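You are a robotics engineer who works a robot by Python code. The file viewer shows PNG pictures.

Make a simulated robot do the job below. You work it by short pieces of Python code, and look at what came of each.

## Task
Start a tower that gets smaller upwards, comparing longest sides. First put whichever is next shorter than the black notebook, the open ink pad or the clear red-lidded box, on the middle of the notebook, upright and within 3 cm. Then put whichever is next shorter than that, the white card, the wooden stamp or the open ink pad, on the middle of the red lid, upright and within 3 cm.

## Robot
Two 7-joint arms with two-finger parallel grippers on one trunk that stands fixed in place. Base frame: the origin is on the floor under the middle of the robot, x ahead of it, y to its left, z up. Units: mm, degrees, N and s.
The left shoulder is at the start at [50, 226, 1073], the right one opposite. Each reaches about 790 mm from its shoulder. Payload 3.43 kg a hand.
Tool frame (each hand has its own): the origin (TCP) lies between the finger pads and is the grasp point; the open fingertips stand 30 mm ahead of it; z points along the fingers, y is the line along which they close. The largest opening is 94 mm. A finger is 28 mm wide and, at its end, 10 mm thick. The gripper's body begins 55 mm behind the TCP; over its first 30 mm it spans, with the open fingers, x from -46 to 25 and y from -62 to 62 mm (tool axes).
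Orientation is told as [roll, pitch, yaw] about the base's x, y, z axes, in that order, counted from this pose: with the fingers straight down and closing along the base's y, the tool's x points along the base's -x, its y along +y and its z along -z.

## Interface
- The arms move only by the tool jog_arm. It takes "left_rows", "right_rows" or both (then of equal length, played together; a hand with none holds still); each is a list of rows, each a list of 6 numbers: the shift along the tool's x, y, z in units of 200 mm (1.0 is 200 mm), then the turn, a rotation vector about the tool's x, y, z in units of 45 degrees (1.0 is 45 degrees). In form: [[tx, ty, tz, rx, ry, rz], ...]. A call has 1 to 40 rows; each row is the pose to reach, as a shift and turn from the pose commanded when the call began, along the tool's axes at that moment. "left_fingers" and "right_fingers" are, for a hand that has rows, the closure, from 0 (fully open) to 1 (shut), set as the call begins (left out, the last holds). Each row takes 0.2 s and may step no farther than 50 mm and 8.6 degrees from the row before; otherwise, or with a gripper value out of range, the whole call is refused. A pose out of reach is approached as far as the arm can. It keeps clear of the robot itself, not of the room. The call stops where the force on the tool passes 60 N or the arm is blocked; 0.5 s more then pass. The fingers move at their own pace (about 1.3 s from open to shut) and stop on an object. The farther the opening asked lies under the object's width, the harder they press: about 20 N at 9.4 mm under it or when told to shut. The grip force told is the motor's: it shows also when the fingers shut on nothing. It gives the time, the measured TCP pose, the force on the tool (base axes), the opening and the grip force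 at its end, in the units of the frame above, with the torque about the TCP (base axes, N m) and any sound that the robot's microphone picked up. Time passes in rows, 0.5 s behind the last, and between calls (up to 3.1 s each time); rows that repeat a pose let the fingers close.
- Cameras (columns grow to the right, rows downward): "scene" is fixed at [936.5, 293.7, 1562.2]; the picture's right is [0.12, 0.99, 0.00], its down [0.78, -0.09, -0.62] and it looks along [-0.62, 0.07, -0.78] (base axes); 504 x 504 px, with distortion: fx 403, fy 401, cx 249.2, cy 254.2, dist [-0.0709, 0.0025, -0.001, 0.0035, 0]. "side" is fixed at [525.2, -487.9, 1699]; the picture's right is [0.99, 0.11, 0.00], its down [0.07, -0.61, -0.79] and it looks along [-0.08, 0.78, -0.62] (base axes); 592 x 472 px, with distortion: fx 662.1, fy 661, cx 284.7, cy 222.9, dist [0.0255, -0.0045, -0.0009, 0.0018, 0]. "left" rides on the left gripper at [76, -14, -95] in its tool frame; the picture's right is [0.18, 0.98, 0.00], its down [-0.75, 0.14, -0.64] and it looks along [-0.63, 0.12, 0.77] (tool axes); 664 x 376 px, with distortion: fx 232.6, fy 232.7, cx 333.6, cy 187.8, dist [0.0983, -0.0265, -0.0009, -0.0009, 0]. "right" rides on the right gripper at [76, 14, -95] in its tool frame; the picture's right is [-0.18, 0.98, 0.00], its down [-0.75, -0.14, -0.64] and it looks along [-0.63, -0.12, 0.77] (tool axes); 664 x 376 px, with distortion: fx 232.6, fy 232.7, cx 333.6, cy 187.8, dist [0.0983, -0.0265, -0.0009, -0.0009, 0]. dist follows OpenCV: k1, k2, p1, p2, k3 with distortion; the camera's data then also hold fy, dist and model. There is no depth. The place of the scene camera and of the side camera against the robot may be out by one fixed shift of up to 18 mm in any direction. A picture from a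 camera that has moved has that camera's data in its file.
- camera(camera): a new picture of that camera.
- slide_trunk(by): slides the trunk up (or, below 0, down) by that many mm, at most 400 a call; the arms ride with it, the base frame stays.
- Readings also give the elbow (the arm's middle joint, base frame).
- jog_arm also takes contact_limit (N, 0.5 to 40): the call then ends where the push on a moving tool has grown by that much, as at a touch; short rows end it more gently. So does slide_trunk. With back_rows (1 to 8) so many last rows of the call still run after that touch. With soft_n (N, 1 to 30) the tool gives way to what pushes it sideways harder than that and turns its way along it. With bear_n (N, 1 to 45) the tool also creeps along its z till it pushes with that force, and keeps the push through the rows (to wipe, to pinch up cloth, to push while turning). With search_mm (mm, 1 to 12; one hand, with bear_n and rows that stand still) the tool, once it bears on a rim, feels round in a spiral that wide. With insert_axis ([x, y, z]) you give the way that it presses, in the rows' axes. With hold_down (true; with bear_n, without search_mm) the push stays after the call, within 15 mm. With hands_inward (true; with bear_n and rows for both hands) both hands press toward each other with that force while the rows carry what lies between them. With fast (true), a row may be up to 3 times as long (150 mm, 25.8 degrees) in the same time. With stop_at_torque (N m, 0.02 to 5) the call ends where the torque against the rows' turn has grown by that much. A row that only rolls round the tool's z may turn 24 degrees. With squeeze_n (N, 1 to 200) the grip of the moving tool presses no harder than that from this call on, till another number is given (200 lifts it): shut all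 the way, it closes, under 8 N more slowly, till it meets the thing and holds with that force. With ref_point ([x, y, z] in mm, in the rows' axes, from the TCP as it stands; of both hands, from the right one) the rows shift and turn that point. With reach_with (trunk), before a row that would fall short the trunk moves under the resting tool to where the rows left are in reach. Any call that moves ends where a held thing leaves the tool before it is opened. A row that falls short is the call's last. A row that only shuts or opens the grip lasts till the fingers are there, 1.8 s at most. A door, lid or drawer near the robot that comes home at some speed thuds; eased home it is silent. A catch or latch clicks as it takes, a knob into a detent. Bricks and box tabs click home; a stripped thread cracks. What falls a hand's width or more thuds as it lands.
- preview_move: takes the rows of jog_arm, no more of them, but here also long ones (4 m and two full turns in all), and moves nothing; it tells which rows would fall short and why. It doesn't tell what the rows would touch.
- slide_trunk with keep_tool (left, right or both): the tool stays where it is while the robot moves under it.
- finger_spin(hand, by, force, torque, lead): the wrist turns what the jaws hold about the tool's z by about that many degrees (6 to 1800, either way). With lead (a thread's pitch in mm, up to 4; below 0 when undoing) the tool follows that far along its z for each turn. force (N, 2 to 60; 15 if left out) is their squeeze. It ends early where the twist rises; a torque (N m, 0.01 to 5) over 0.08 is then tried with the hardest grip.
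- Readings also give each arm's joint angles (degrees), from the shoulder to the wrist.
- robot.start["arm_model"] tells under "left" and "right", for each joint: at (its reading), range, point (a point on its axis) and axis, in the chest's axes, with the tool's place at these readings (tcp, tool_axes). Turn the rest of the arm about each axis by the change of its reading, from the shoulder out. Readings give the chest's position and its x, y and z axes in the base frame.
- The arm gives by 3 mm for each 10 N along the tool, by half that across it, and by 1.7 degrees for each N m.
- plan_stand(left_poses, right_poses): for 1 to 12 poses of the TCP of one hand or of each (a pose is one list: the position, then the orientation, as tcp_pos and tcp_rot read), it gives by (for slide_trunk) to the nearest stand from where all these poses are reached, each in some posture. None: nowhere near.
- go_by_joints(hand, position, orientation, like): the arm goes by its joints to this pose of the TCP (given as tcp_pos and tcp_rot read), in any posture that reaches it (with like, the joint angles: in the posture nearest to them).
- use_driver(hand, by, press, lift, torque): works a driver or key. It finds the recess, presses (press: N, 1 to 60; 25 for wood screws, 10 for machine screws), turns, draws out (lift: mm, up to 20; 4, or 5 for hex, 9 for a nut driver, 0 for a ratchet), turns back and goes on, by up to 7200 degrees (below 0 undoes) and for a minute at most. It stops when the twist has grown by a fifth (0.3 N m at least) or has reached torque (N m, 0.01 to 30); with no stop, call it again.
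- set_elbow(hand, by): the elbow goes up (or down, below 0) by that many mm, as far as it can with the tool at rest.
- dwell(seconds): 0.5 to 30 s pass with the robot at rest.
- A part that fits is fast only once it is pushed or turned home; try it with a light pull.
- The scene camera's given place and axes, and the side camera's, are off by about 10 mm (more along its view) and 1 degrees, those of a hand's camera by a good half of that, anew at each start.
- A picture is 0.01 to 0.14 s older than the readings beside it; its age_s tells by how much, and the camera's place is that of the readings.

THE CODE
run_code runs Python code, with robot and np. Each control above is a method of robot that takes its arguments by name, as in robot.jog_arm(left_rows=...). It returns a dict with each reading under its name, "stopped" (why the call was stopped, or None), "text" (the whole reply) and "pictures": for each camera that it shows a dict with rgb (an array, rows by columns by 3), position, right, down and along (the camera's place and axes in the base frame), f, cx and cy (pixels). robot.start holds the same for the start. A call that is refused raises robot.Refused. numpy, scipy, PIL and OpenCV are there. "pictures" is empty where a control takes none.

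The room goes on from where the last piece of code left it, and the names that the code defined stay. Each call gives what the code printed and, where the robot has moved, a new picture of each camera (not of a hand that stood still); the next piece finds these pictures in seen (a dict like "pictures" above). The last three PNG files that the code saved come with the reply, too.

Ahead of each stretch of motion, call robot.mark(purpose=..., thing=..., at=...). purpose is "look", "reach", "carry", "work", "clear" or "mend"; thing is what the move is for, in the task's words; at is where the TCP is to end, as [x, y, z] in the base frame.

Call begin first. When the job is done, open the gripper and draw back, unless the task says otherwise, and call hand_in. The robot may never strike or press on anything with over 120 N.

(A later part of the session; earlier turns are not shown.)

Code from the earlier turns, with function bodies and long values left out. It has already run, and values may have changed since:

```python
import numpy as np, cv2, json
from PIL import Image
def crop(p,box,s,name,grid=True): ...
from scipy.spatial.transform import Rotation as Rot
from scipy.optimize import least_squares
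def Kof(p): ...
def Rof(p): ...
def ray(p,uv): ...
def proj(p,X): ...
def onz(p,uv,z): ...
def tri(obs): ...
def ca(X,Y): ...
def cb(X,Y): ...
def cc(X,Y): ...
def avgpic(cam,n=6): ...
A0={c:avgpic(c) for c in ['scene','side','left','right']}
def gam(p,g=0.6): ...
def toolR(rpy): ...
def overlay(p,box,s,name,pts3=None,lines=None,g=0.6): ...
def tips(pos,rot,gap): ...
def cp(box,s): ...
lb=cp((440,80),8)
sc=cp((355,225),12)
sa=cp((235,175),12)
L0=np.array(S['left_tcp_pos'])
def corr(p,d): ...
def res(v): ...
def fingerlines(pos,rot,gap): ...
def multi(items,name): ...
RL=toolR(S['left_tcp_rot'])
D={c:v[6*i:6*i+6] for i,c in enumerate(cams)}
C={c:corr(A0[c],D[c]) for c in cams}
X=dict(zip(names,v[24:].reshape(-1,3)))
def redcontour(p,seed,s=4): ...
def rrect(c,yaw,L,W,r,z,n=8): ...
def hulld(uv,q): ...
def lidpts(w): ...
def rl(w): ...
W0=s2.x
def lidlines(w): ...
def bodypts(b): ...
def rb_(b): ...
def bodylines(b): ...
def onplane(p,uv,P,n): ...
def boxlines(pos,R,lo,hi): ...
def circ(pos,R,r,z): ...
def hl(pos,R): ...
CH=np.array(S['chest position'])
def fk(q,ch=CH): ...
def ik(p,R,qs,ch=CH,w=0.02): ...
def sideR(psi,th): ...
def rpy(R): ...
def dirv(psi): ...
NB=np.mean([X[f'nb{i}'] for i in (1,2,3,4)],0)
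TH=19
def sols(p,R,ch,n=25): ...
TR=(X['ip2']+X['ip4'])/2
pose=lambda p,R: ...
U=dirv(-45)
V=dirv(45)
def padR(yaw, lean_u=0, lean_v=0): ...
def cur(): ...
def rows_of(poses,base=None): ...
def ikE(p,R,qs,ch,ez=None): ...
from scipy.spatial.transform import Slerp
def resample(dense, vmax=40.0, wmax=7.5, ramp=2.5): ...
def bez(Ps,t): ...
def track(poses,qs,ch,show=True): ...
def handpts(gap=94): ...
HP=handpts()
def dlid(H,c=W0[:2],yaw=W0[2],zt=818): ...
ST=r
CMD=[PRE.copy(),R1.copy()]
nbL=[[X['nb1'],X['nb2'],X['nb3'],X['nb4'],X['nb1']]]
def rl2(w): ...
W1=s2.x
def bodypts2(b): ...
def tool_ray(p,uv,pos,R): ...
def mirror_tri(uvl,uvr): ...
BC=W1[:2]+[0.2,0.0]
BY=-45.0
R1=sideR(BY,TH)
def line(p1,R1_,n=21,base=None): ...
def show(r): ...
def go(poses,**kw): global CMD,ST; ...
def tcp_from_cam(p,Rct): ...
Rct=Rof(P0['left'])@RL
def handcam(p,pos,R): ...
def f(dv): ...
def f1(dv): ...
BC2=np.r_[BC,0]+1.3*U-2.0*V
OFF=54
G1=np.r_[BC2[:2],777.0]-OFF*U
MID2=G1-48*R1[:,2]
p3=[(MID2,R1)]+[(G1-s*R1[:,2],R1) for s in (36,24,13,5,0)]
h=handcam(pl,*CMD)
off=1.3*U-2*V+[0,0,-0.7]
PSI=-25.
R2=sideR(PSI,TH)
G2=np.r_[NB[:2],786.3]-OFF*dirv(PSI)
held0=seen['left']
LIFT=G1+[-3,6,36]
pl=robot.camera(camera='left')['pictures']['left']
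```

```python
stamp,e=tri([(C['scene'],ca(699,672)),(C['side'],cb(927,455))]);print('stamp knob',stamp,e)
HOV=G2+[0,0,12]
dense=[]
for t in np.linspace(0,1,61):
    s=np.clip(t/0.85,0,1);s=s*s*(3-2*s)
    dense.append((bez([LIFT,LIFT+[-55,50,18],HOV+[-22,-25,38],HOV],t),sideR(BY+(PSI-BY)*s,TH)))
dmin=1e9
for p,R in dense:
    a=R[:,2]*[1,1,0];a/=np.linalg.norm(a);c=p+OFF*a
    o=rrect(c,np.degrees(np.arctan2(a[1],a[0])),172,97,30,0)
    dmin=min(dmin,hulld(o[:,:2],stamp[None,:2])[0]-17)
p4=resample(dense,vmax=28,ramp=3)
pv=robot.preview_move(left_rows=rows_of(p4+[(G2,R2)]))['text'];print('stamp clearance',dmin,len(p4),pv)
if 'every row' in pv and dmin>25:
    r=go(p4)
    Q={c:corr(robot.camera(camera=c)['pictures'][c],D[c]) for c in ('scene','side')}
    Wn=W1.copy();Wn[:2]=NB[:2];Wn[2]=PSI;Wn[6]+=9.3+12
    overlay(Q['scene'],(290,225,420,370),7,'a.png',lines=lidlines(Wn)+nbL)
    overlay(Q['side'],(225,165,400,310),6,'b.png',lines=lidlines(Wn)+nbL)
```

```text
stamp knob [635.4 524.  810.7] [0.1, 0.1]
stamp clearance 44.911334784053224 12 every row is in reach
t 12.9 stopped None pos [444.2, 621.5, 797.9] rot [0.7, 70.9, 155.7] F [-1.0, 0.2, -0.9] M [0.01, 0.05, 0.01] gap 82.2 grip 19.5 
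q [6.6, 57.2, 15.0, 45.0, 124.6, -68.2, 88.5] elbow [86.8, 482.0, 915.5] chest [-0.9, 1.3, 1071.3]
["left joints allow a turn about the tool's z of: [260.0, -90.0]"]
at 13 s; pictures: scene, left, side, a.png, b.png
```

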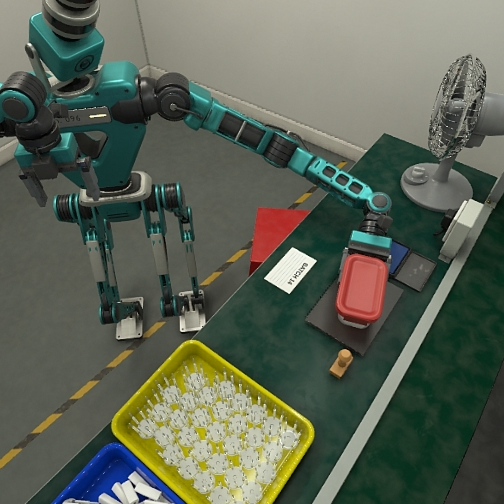

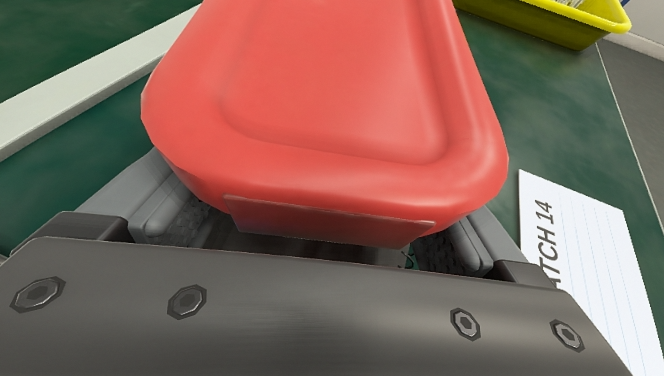

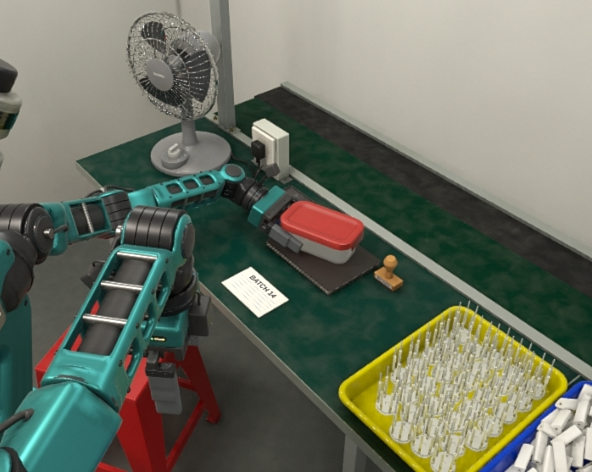

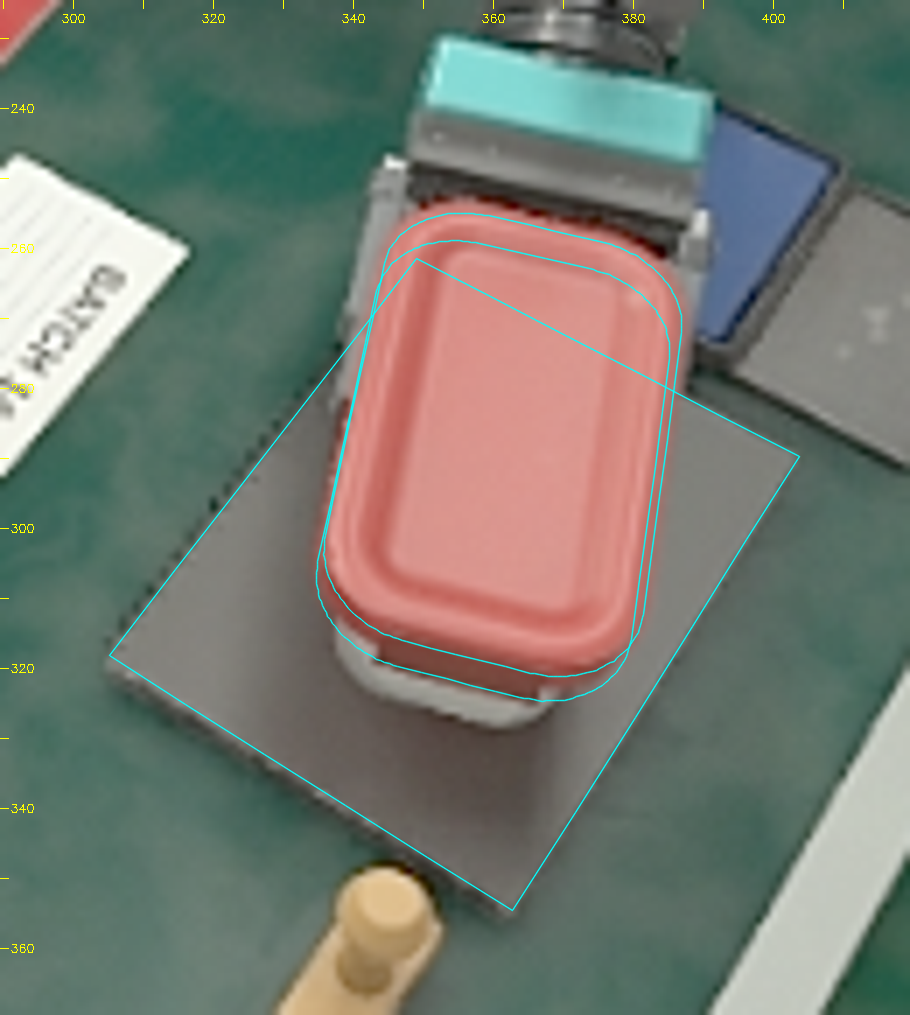

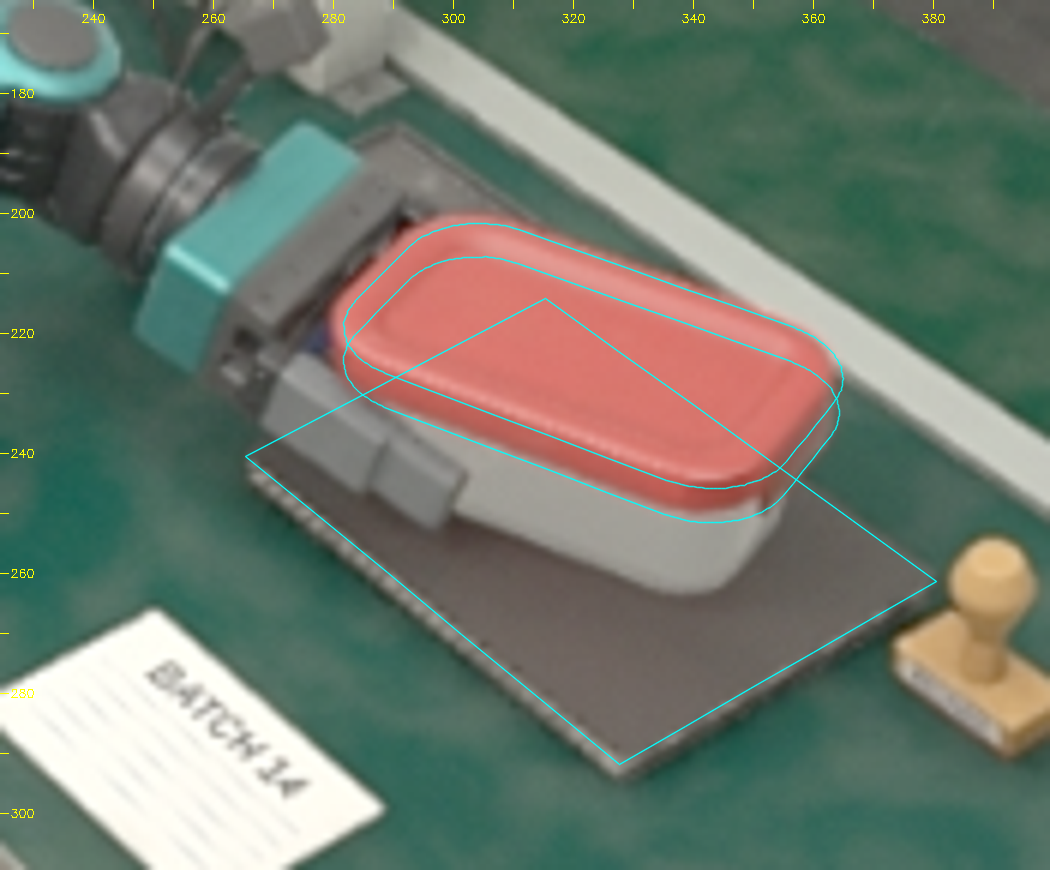

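```python
fw=2.5*dirv(PSI)
rows=[(G2+fw*k+[0,0,z],R2) for k,z in ((.5,8),(1,4),(1,2),(1,0.5),(1,-1),(1,-2.5),(1,-4))]
r=go(rows,contact_limit=3)
pl=robot.camera(camera='left')['pictures']['left']
Image.fromarray(np.r_[held0['rgb'][:280],pl['rgb'][:280]]).save('a.png')
```

```text
t 14.5 stopped stopped in row 6 (left hand): the force on the tool changed by as much as was asked; the commanded pose now lies on the row's line, as far along as the tool got pos [448.8, 619.9, 789.1] rot [0.5, 71.2, 155.4] F [0.0, -0.5, 0.7] M [0.02, -0.04, -0.03] gap 82.2 grip 19.9 
q [9.1, 56.1, 13.8, 42.5, 123.8, -68.5, 86.8] elbow [95.3, 482.3, 913.2] chest [-1.0, 1.2, 1071.3]
["left joints allow a turn about the tool's z of: [260.0, -90.0]", "stopped in row 6 (left hand): the force on the tool changed by as much as was asked; the commanded pose now lies on the row's line, as far along as the tool got"]
at 14 s; pictures: scene, left, side, a.png
```

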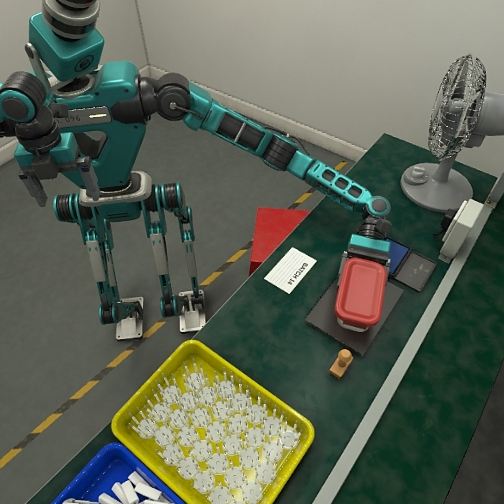

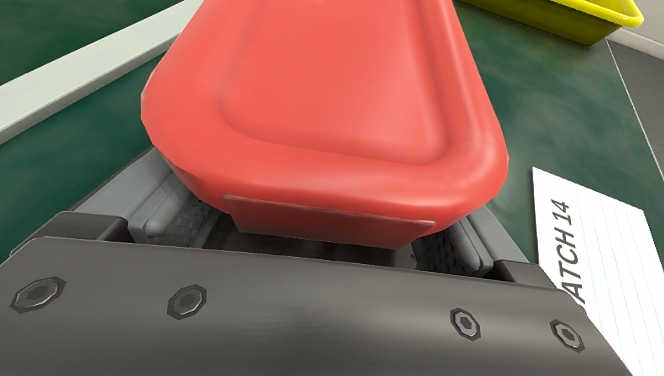

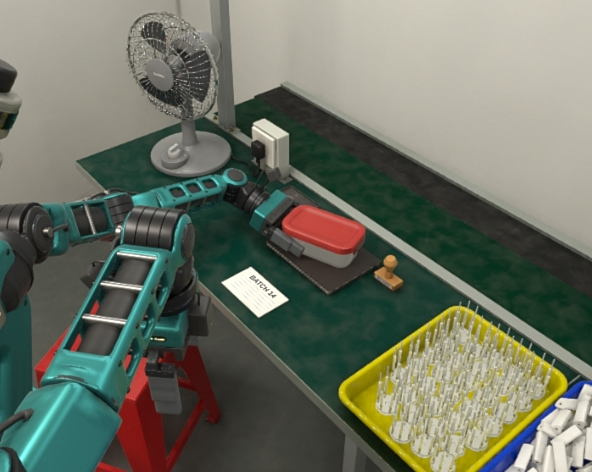

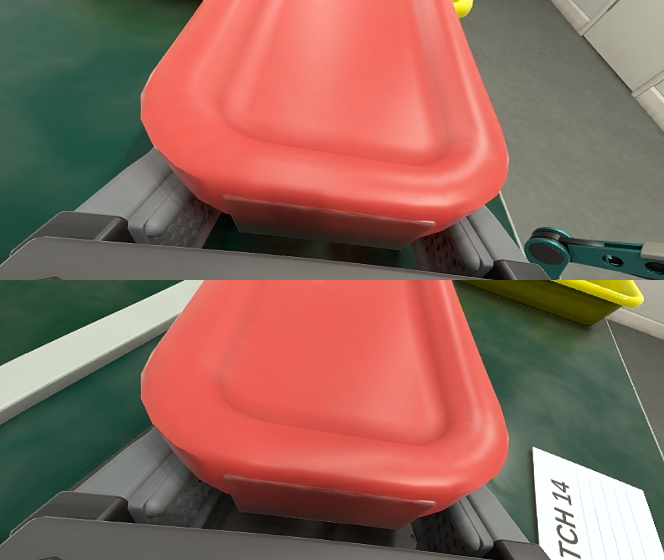

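```python
CMD=[np.r_[(G2+fw)[:2],788.0],R2.copy()]
REL=CMD[0].copy()
bk=-sideR(PSI,15)[:,2]
RET=REL+78*bk
robot.mark(purpose='clear',thing='the clear red-lidded box',at=[float(x) for x in RET])
rows=[cur()]*3+resample(line(RET,R2),vmax=17,ramp=2)
print(robot.preview_move(left_rows=rows_of(rows))['text'])
r=go(rows,left_fingers=0.0)
```

```text
every row is in reach
t 17.1 stopped None pos [381.3, 651.4, 808.3] rot [0.3, 71.2, 155.3] F [0.2, 0.4, 0.5] M [0.01, 0.02, -0.03] gap 94.1 grip 0.0 
q [-6.4, 59.6, 26.9, 44.7, 128.4, -74.6, 85.8] elbow [50.3, 489.2, 928.5] chest [-1.0, 1.2, 1071.4]
["left joints allow a turn about the tool's z of: [260.0, -90.0]"]
at 17 s; pictures: scene, left, side
```

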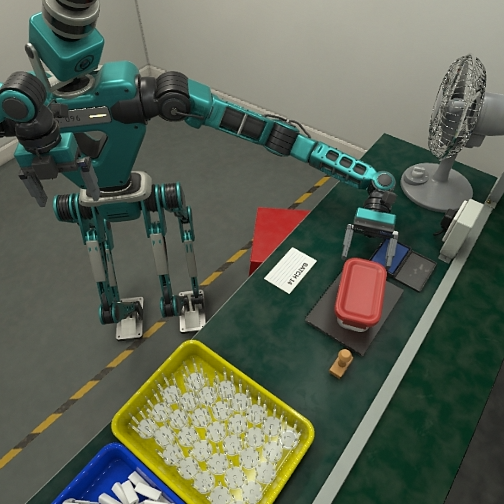

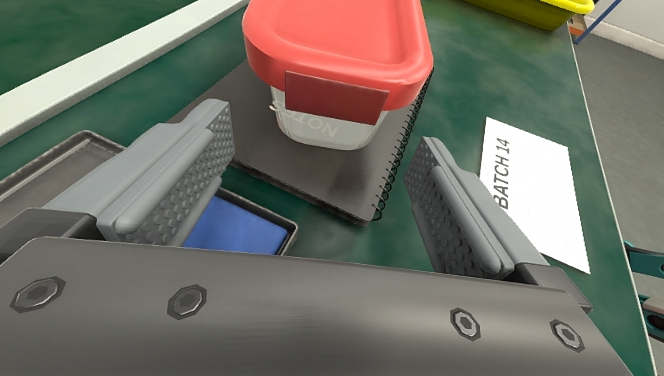

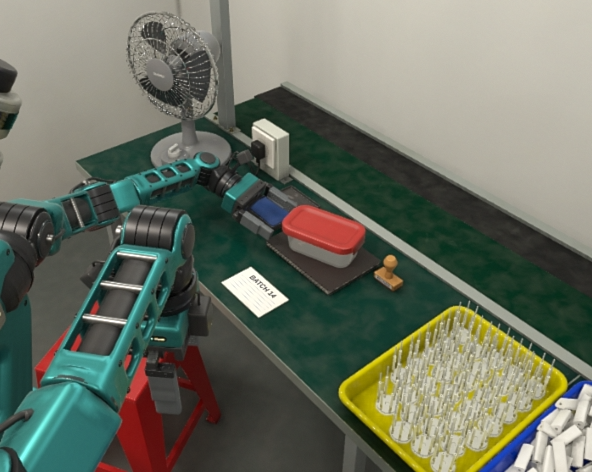

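```python
A3={c:avgpic(c,4) for c in ['scene','side','left']}
C3={c:corr(A3[c],D[c]) for c in ('scene','side')};h3=handcam(A3['left'],*CMD)
cont3={c:redcontour(C3[c],proj(C3[c],np.r_[NB[:2],825])[0]) for c in C3}
def mk(w): return np.r_[w[:3],W0[3:6],w[3],W0[7]]
s6=least_squares(lambda w:np.concatenate([hulld(proj(C3[c],lidpts(mk(w))),cont3[c]) for c in C3]),[*NB[:2],-25,828],loss='cauchy',f_scale=0.4)
WB=mk(s6.x);print('lid',WB,'off notebook middle',WB[:2]-NB[:2])
padL=[[X['ip1'],X['ip2'],X['ip2']+X['ip4']-X['ip1'],X['ip4'],X['ip1']],[X['ip5']-69*V,X['ip5'],X['ip6'],X['ip6']-69*V,X['ip5']-69*V]]
overlay(h3,(0,60,440,290),3,'a.png',lines=padL+lidlines(WB),g=0.7)
crop(gam(A3['left'],0.6),(170,170,320,270),8,'b.png')
R3=padR(135,0,1.5)
TRc=np.r_[TR[:2],0]
TIPZ=757.5
G3=TRc+15*U+[0,0,TIPZ]-30*R3[:,2]
PRE3=G3+[0,0,42]
p0_=CMD[0]
sl=Slerp([0,1],Rot.from_matrix([R2,R3]))
dense=[(bez([p0_,p0_+[-22,14,22],PRE3+[-18,-22,22],PRE3],t),sl(t).as_matrix()) for t in np.linspace(0,1,61)]
p5=resample(dense,vmax=30,ramp=2.5)
qq=track(p5+[(G3,R3)],np.array(ST['left_joint angles']),CH)
print([ (round(dlid(p+HP@R.T,WB[:2],WB[2],WB[6]),0),round((p+HP@R.T)[:,2].min(),0)) for p,R in p5+[(G3,R3)]])
print(robot.preview_move(left_rows=rows_of(p5+[(G3,R3)]))['text'])
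```

```text
lid [496.1 598.4 -24.8 168.7  96.6  29.8 830.8  17.3] off notebook middle [0.4 0.1]
[379.5 652.7 809.4] [ -0.7  69.7 154. ] [ -8.2  60.3  27.5  46.8 127.9 -73.7  87. ] 0.0 elb [ 46.1 495.3 927.4] wr [218.3 728.7 875.4]
[376.1 655.3 813.2] [ -2.4  65.6 151.5] [-10.4  62.4  27.4  48.3 126.4 -73.3  88.6] 0.0 elb [ 42.5 500.4 937.7] wr [220.3 730.8 891.5]
[371.6 659.9 818.9] [ -3.9  59.2 148.7] [-13.2  66.   26.9  50.1 124.  -73.1  90.9] 0.0 elb [ 39.9 508.  954.7] wr [225.7 733.5 915.9]
[368.  665.2 824.6] [ -4.7  52.4 146.5] [-15.1  69.8  25.5  51.  121.4 -73.2  93. ] 0.0 elb [ 41.2 515.  973.2] wr [234.2 735.2 940. ]
[365.5 670.9 829.5] [ -5.   45.7 144.7] [-15.4  73.8  22.6  51.2 119.1 -73.7  94.6] 0.0 elb [ 46.2 520.8 991.8] wr [245.5 735.8 961.8]
[364.2 677.  833.7] [ -4.9  38.9 143.1] [-12.9  77.9  16.5  50.7 117.1 -74.2  95.8] 0.0 elb [  54.7  525.1 1010.3] wr [259.3 735.2 981. ]
[363.9 683.4 836.7] [ -4.7  32.1 141.7] [ -2.5  80.3   5.6  49.5 112.  -76.2  97.2] 0.0 elb [  66.7  526.6 1021. ] wr [275.3 733.4 997.1]
[364.8 689.9 838.4] [ -4.3  25.3 140.3] [ 13.7  78.9  -4.6  47.6 100.1 -81.1  98.7] 0.0 elb [  82.6  524.6 1017.3] wr [ 293.2  730.6 1009.7]
[366.7 696.5 838.6] [ -3.8  18.5 139. ] [ 27.9  76.2 -12.3  45.   87.6 -86.   98.7] 0.0 elb [ 102.1  520.8 1012.3] wr [ 313.   726.7 1018.4]
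[369.6 703.1 837.1] [ -3.1  11.8 137.6] [ 39.5  73.  -18.8  41.5  76.3 -89.7  97.3] 0.0 elb [ 123.9  515.5 1009.9] wr [ 334.1  721.7 1022.8]
[373.3 709.3 833.8] [ -2.3   5.4 136.2] [ 48.8  69.7 -24.6  37.3  66.5 -91.6  95.2] 0.0 elb [ 146.1  508.9 1010.1] wr [ 355.2  716.2 1022.8]
[376.1 713.2 830.7] [ -1.7   1.3 135.3] [ 54.   67.3 -28.2  33.8  60.8 -92.   93.6] 0.0 elb [ 161.1  503.5 1011.4] wr [ 368.9  712.3 1020.6]
[377.1 714.4 829.5] [ -1.5   0.  135. ] [ 55.7  66.5 -29.4  32.5  58.9 -92.   93. ] 0.0 elb [ 166.4  501.5 1012. ] wr [ 373.6  711.  1019.4]
[377.1 714.4 787.5] [ -1.5   0.  135. ] [ 53.1  63.6 -29.3  27.4  59.4 -86.4  90.9] 0.0 elb [174.7 494.5 998.7] wr [373.6 711.  977.4]
[(np.float64(9.0), np.float64(785.0)), (np.float64(12.0), np.float64(786.0)), (np.float64(17.0), np.float64(789.0)), (np.float64(22.0), np.float64(792.0)), (np.float64(26.0), np.float64(794.0)), (np.float64(31.0), np.float64(797.0)), (np.float64(36.0), np.float64(799.0)), (np.float64(41.0), np.float64(801.0)), (np.float64(46.0), np.float64(802.0)), (np.float64(51.0), np.float64(802.0)), (np.float64(57.0), np.float64(800.0)), (np.float64(60.0), np.float64(799.0)), (np.float64(61.0), np.float64(798.0)), (np.float64(42.0), np.float64(756.0))]
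every row is in reach
at 17 s; pictures: scene, side, a.png, b.png
```

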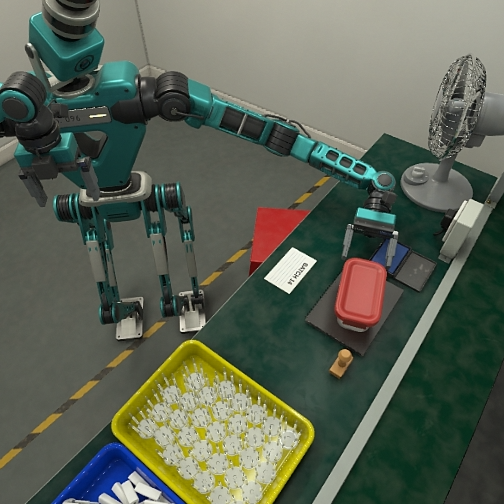

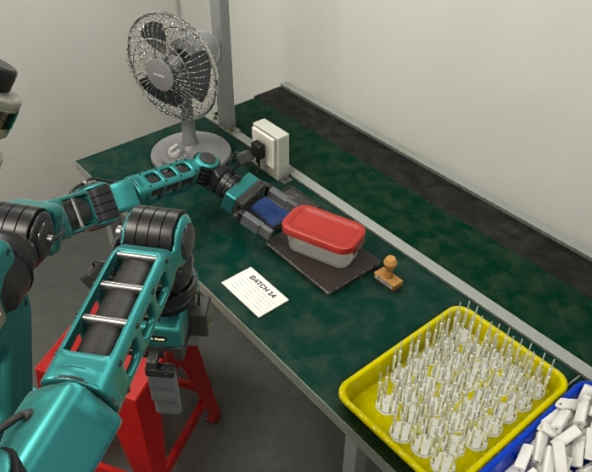

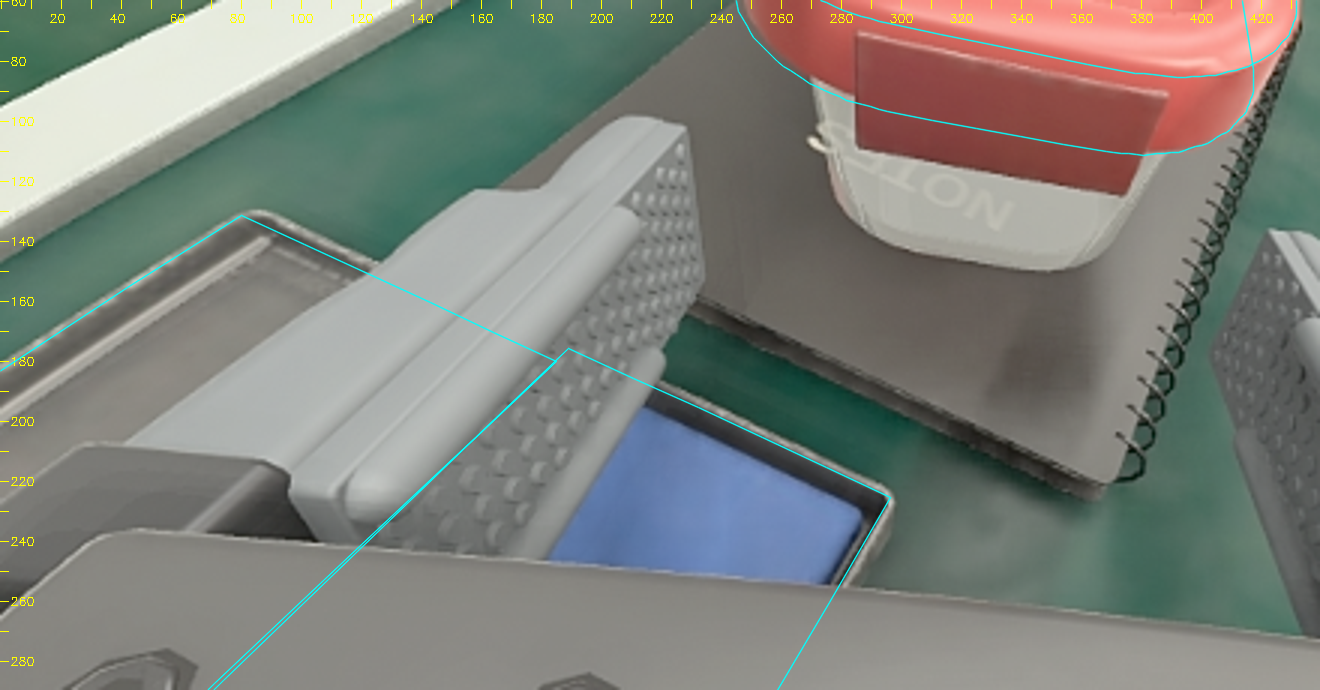

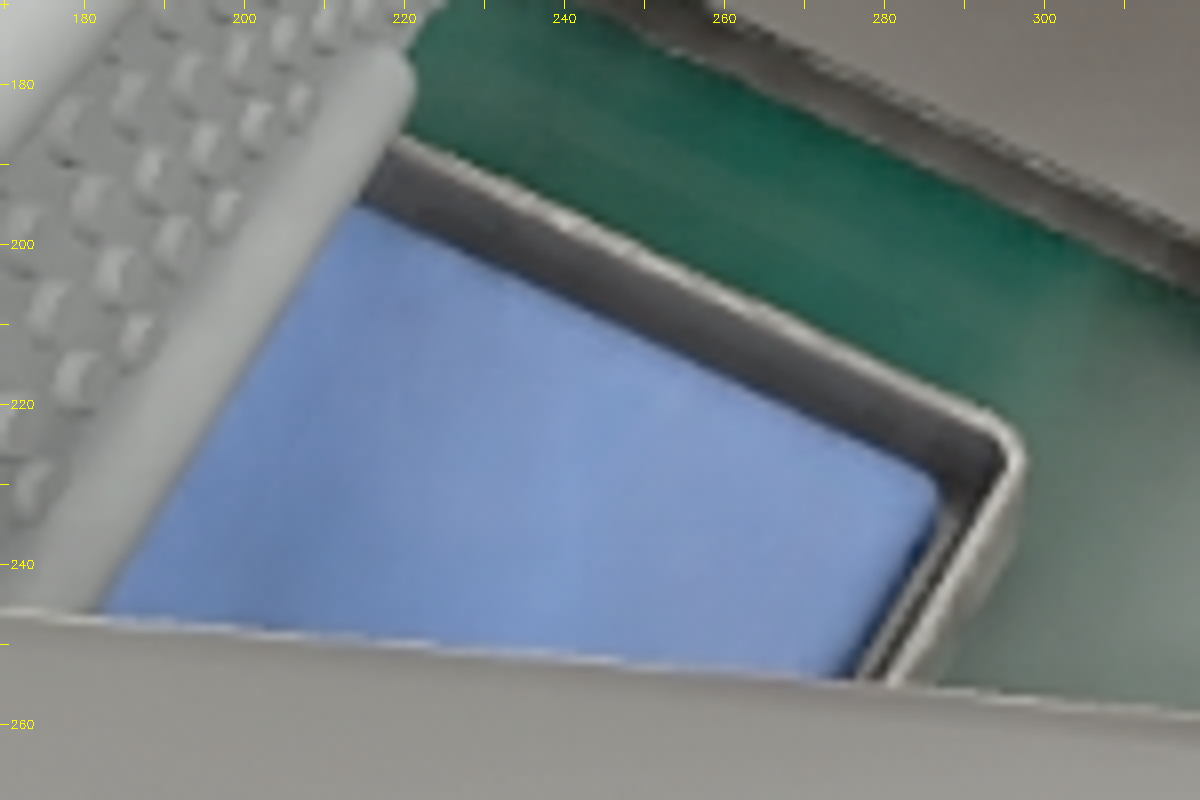

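```python
robot.mark(purpose='reach',thing='the open ink pad',at=[float(x) for x in G3])
r=go(p5)
A4={c:avgpic(c,4) for c in ['scene','side','left']}
h4=handcam(A4['left'],*CMD)
print(tcp_from_cam(A4['left'],Rct)[0],rpy(tcp_from_cam(A4['left'],Rct)[1]),CMD[0])
overlay(h4,(60,0,500,260),3,'a.png',lines=padL,g=0.7)
crop(gam(A4['left'],0.6),(200,20,330,200),6,'b.png')
```

```text
t 20.0 stopped None pos [377.4, 714.6, 829.0] rot [-1.6, -0.2, 134.9] F [-0.2, -0.1, 0.1] M [0.01, 0.02, 0.01] gap 94.1 grip 0.1 
q [55.7, 66.9, -31.4, 32.6, 60.7, -91.2, 93.2] elbow [167.2, 502.9, 1011.9] chest [-0.8, 1.2, 1071.4]
["left joints allow a turn about the tool's z of: [260.0, -80.0]"]
[377.8 714.  829.5] [ -1.5  -0.  134.9] [377.1 714.4 829.5]
at 20 s; pictures: scene, left, side, a.png, b.png
```

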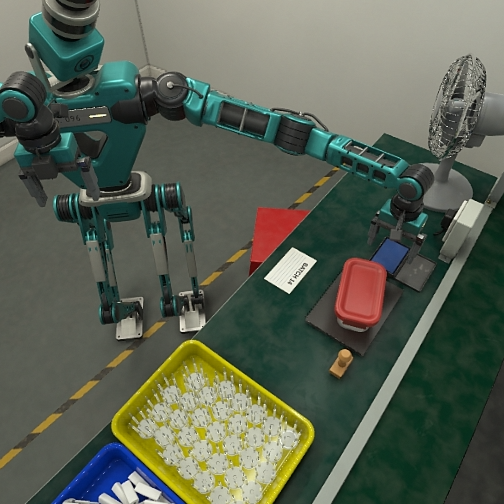

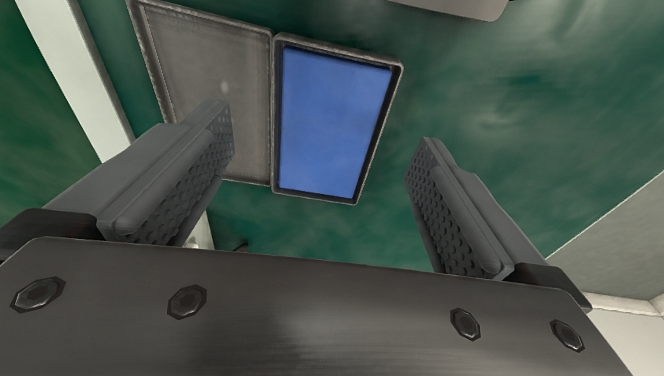

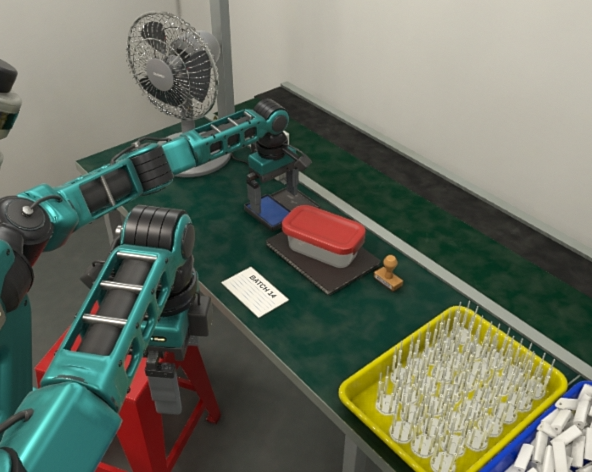

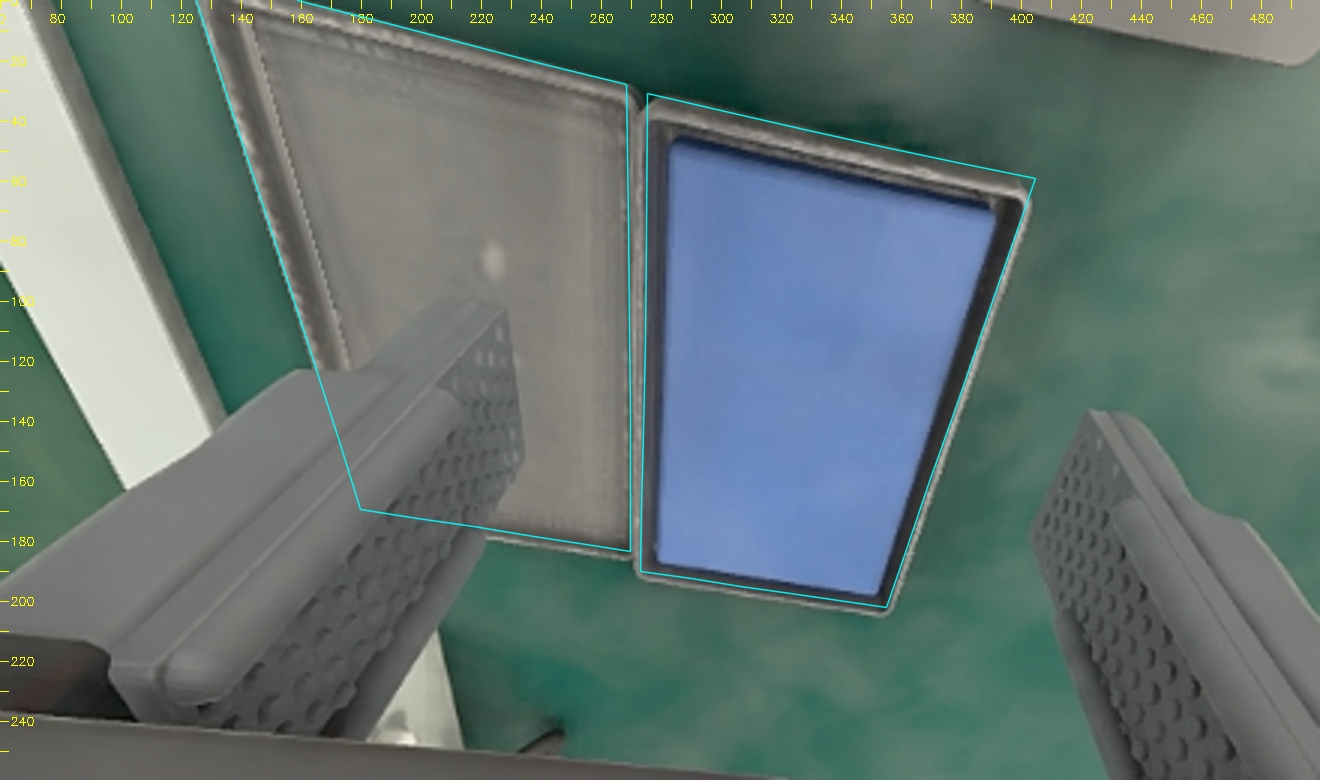

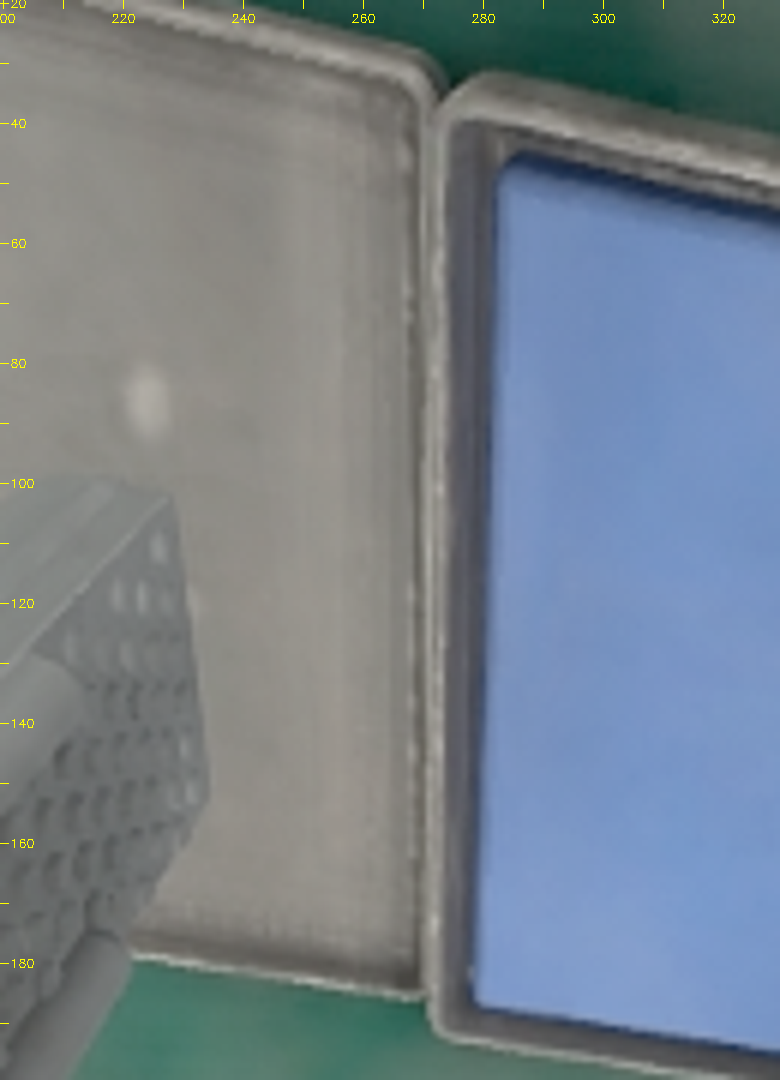

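```python
crop(gam(A4['left'],0.6),(330,40,420,215),7,'a.png')
crop(gam(A4['left'],0.6),(110,0,230,130),8,'b.png')
crop(gam(A3['left'],0.6),(0,115,140,215),8,'c.png')
```

```text
at 20 s; pictures: a.png, b.png, c.png
```

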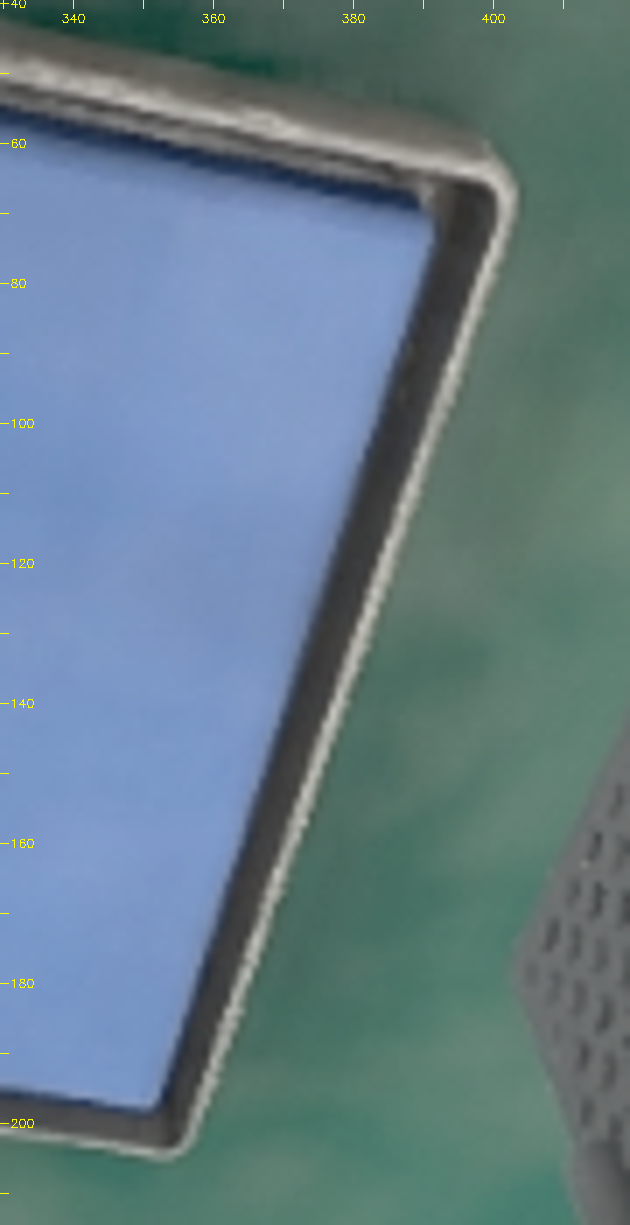

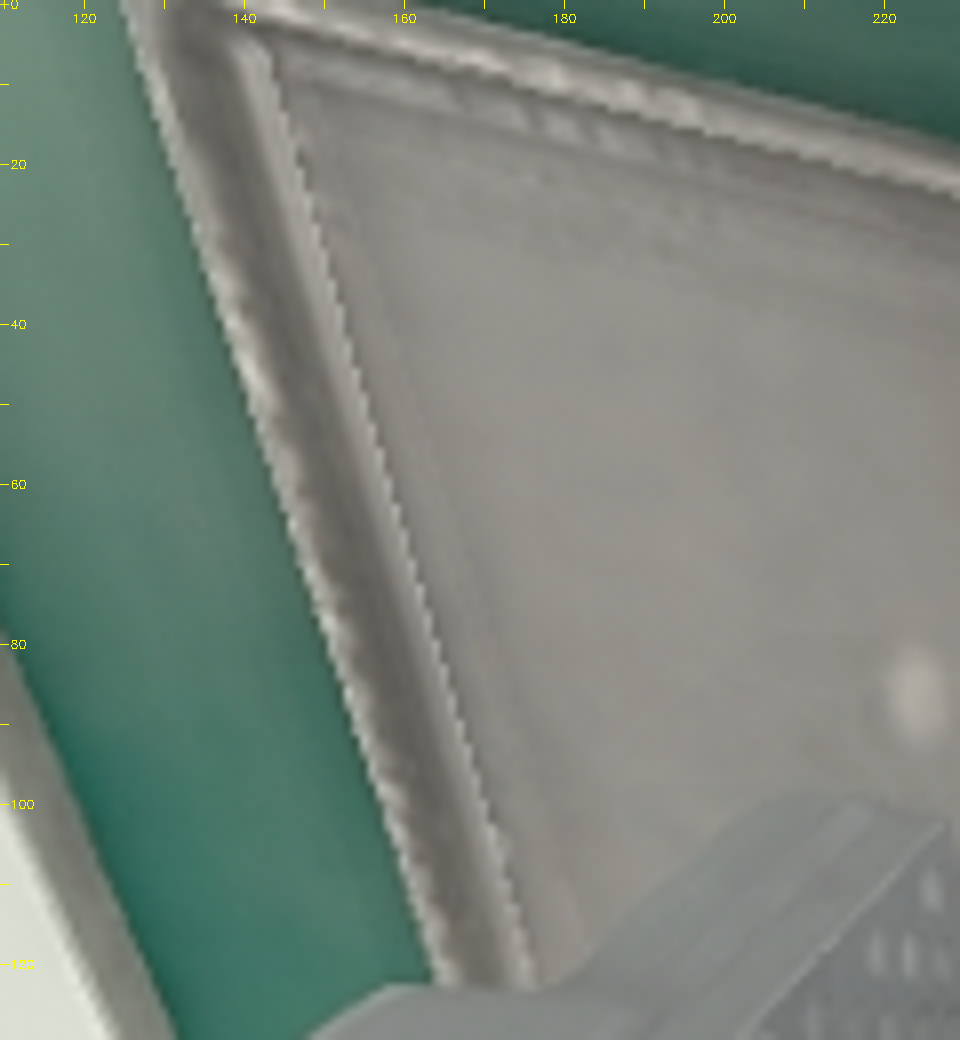

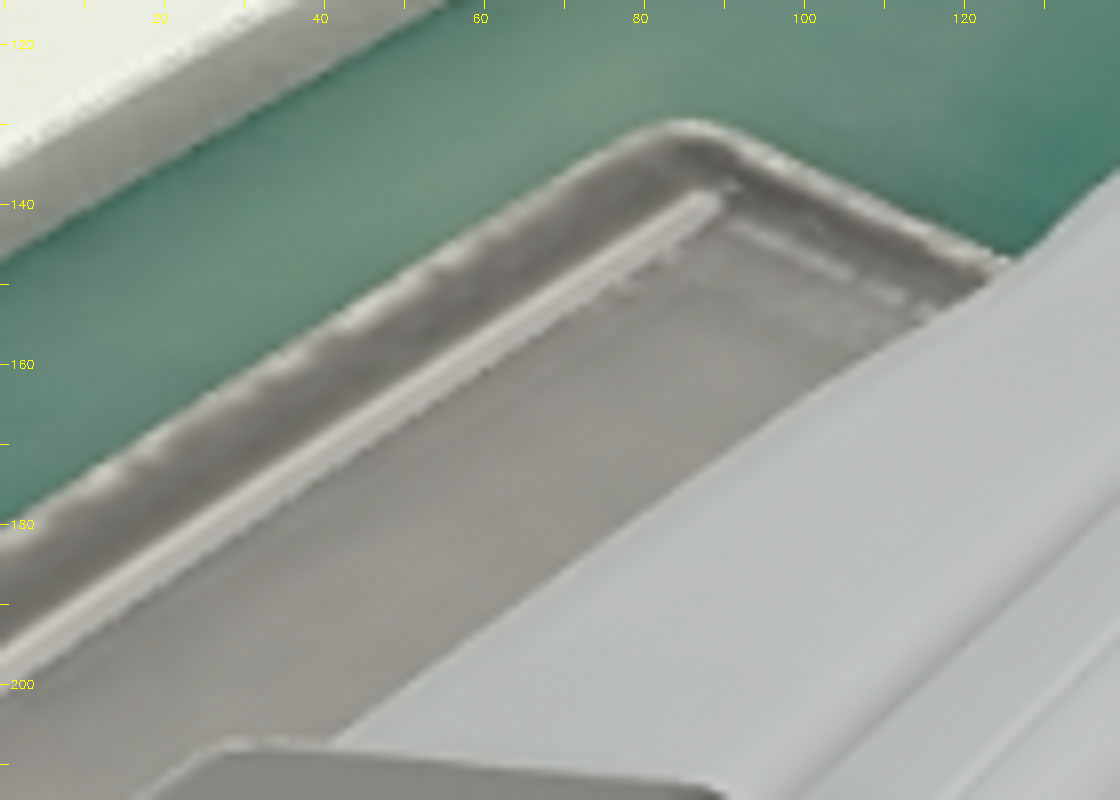

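```python
a4=cp((330,40),7);b4=cp((200,20),6);c4=cp((110,0),8);b3=cp((170,170),8);c3=cp((0,115),8)
h0=handcam(A0['left'],L0,RL)
# (camera, uv, part, side): rim centre lines. side: 'v-','v+','u+','u-'
E=[(h4,a4(497,240),'t','v-'),(h4,a4(395,530),'t','v-'),(h4,a4(290,840),'t','v-'),(h4,a4(200,1110),'t','v-'),
(h4,a4(450,167),'t','u+'),(h4,a4(200,116),'t','u+'),(h4,b4(560,130),'t','u+'),(h4,b4(700,162),'t','u+'),
(h4,a4(140,1153),'t','u-'),(h4,a4(20,1136),'t','u-'),(h4,b4(500,1045),'t','u-'),(h4,b4(700,1073),'t','u-'),
(h4,b4(440,200),'t','v+'),(h4,b4(438,600),'t','v+'),(h4,b4(434,980),'t','v+'),
(h3,b3(420,150),'t','u+'),(h3,b3(700,280),'t','u+'),(h3,b3(960,402),'t','u+'),(h3,b3(995,510),'t','v-'),(h3,b3(895,670),'t','v-'),
(h0,lb(300,476),'t','v-'),(h0,lb(850,212),'t','v-'),(h0,lb(942,250),'t','u-'),(h0,lb(962,450),'t','u-'),(h0,lb(215,600),'t','u+'),(h0,lb(265,720),'t','u+'),
(h4,c4(162,90),'l','v+'),(h4,c4(258,390),'l','v+'),(h4,c4(338,650),'l','v+'),(h4,c4(435,950),'l','v+'),
(h4,c4(320,22),'l','u+'),(h4,c4(600,90),'l','u+'),(h4,c4(900,172),'l','u+'),(h4,b4(350,62),'l','u+'),
(h4,b4(150,958),'l','u-'),(h4,b4(380,992),'l','u-'),
(h4,b4(422,200),'l','v-'),(h4,b4(425,600),'l','v-'),
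(h3,c3(600,162),'l','v+'),(h3,c3(300,352),'l','v+'),(h3,c3(50,505),'l','v+'),(h3,c3(780,157),'l','u+'),(h3,c3(970,249),'l','u+'),
(h0,lb(500,920),'l','v+'),(h0,lb(920,763),'l','v+'),(h0,lb(952,580),'l','u-'),(h0,lb(964,710),'l','u-')]
def fe(w):
    yaw,um,up,v0,v1,v2,v3,zt,zl=w;Uu=dirv(yaw);Vv=dirv(yaw+90);r=[]
    for p,uv,pt,sd_ in E:
        Q=onz(p,uv,zt if pt=='t' else zl)-TRc
        tgt={'u+':up,'u-':um,'v-':v0 if pt=='t' else v2,'v+':v1 if pt=='t' else v3}[sd_]
        r.append(((Q@Uu if sd_[0]=='u' else Q@Vv)-tgt)*(0.4 if p is h0 else 1))
    r.append(((v1-v0)-(v3-v2))*1.0)
    return np.array(r)
s7=least_squares(fe,[-45,-54,54,-34,34,38,107,764,756]);print(s7.x,np.round(s7.fun,1))
print(np.sqrt(np.diag(np.linalg.inv(s7.jac.T@s7.jac)))*0.5)
print('spot',tri([(h4,(223.8,86.3)),(h0,lb(490,768)),(C['scene'],sc(667,602)),(C['side'],sa(750,380))]))
# bottom edge of the tray's +U wall seen in h4
for uv in (a4(200,72),a4(400,113),b4(600,90)):
    print('tray wall foot',onplane(h4,uv,TRc+(s7.x[2]+0.7)*U,U))
for uv in (c4(600,58),c4(900,135)):
    print('lid wall foot',onplane(h4,uv,TRc+(s7.x[2]+0.7)*U,U))
```

```text
[-45.1 -53.5  52.7 -34.9  34.1  36.9 104.4 767.9 760.4] [ 0.6  0.7  0.5  0.3 -0.7 -0.8 -0.8 -0.7 -0.2 -0.4  0.2  0.6  0.3  0.5  0.6  1.1  1.3  1.4 -1.6 -1.1 -1.  -1.1  0.7  0.7  0.9  0.8  0.4  0.4  0.7
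  0.7 -1.1 -0.9 -1.1 -1.  -0.7 -0.4  0.7  0.7 -1.3 -1.3 -0.6  1.5  1.3 -0.2 -0.7  0.4  0.5  1.4]
[0.1 0.4 0.2 0.2 0.3 0.3 0.4 0.4 0.4]
spot (array([427.9, 761.6, 751.6]), [1.4, 1.1, 0.3, 0.1])
tray wall foot [398.  681.  760.8]
tray wall foot [386.6 669.6 760.3]
tray wall foot [420.9 703.9 755.7]
lid wall foot [460.4 743.4 759.3]
lid wall foot [448.1 731.1 759.2]
at 20 s; pictures: none, as the robot has not moved
```

```python
G3=TRc+16*U+1.0*V+[0,0,755.0]-30*R3[:,2]
p0_=CMD[0].copy()
rows=[(np.r_[p0_[:2]+(G3[:2]-p0_[:2])*k,G3[2]+z],R3) for k,z in ((.5,32),(1,20),(1,11),(1,6),(1,3),(1,1),(1,0))]
pv=robot.preview_move(left_rows=rows_of(rows))['text'];print(G3,pv)
if 'every row' in pv:
    r=go(rows,contact_limit=3)
    A5={c:avgpic(c,4) for c in ['scene','side','left']}
    crop(gam(A5['left'],0.6),(100,20,520,270),3,'a.png')
    crop(gam(A5['side'],0.6),(230,160,330,245),10,'b.png')
    crop(gam(A5['scene'],0.6),(355,205,445,300),10,'c.png')
```

```text
[378.5 714.4 785. ] every row is in reach
t 22.4 stopped None pos [379.0, 713.3, 785.7] rot [-1.7, -0.1, 135.0] F [0.6, 0.8, 0.3] M [-0.02, -0.01, 0.02] gap 94.1 grip 0.0 
q [54.7, 63.1, -31.2, 25.3, 59.9, -85.3, 90.0] elbow [181.1, 492.4, 1002.4] chest [-1.0, 1.2, 1071.4]
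["left joints allow a turn about the tool's z of: [260.0, -80.0]"]
at 22 s; pictures: scene, left, side, a.png, b.png, c.png
```

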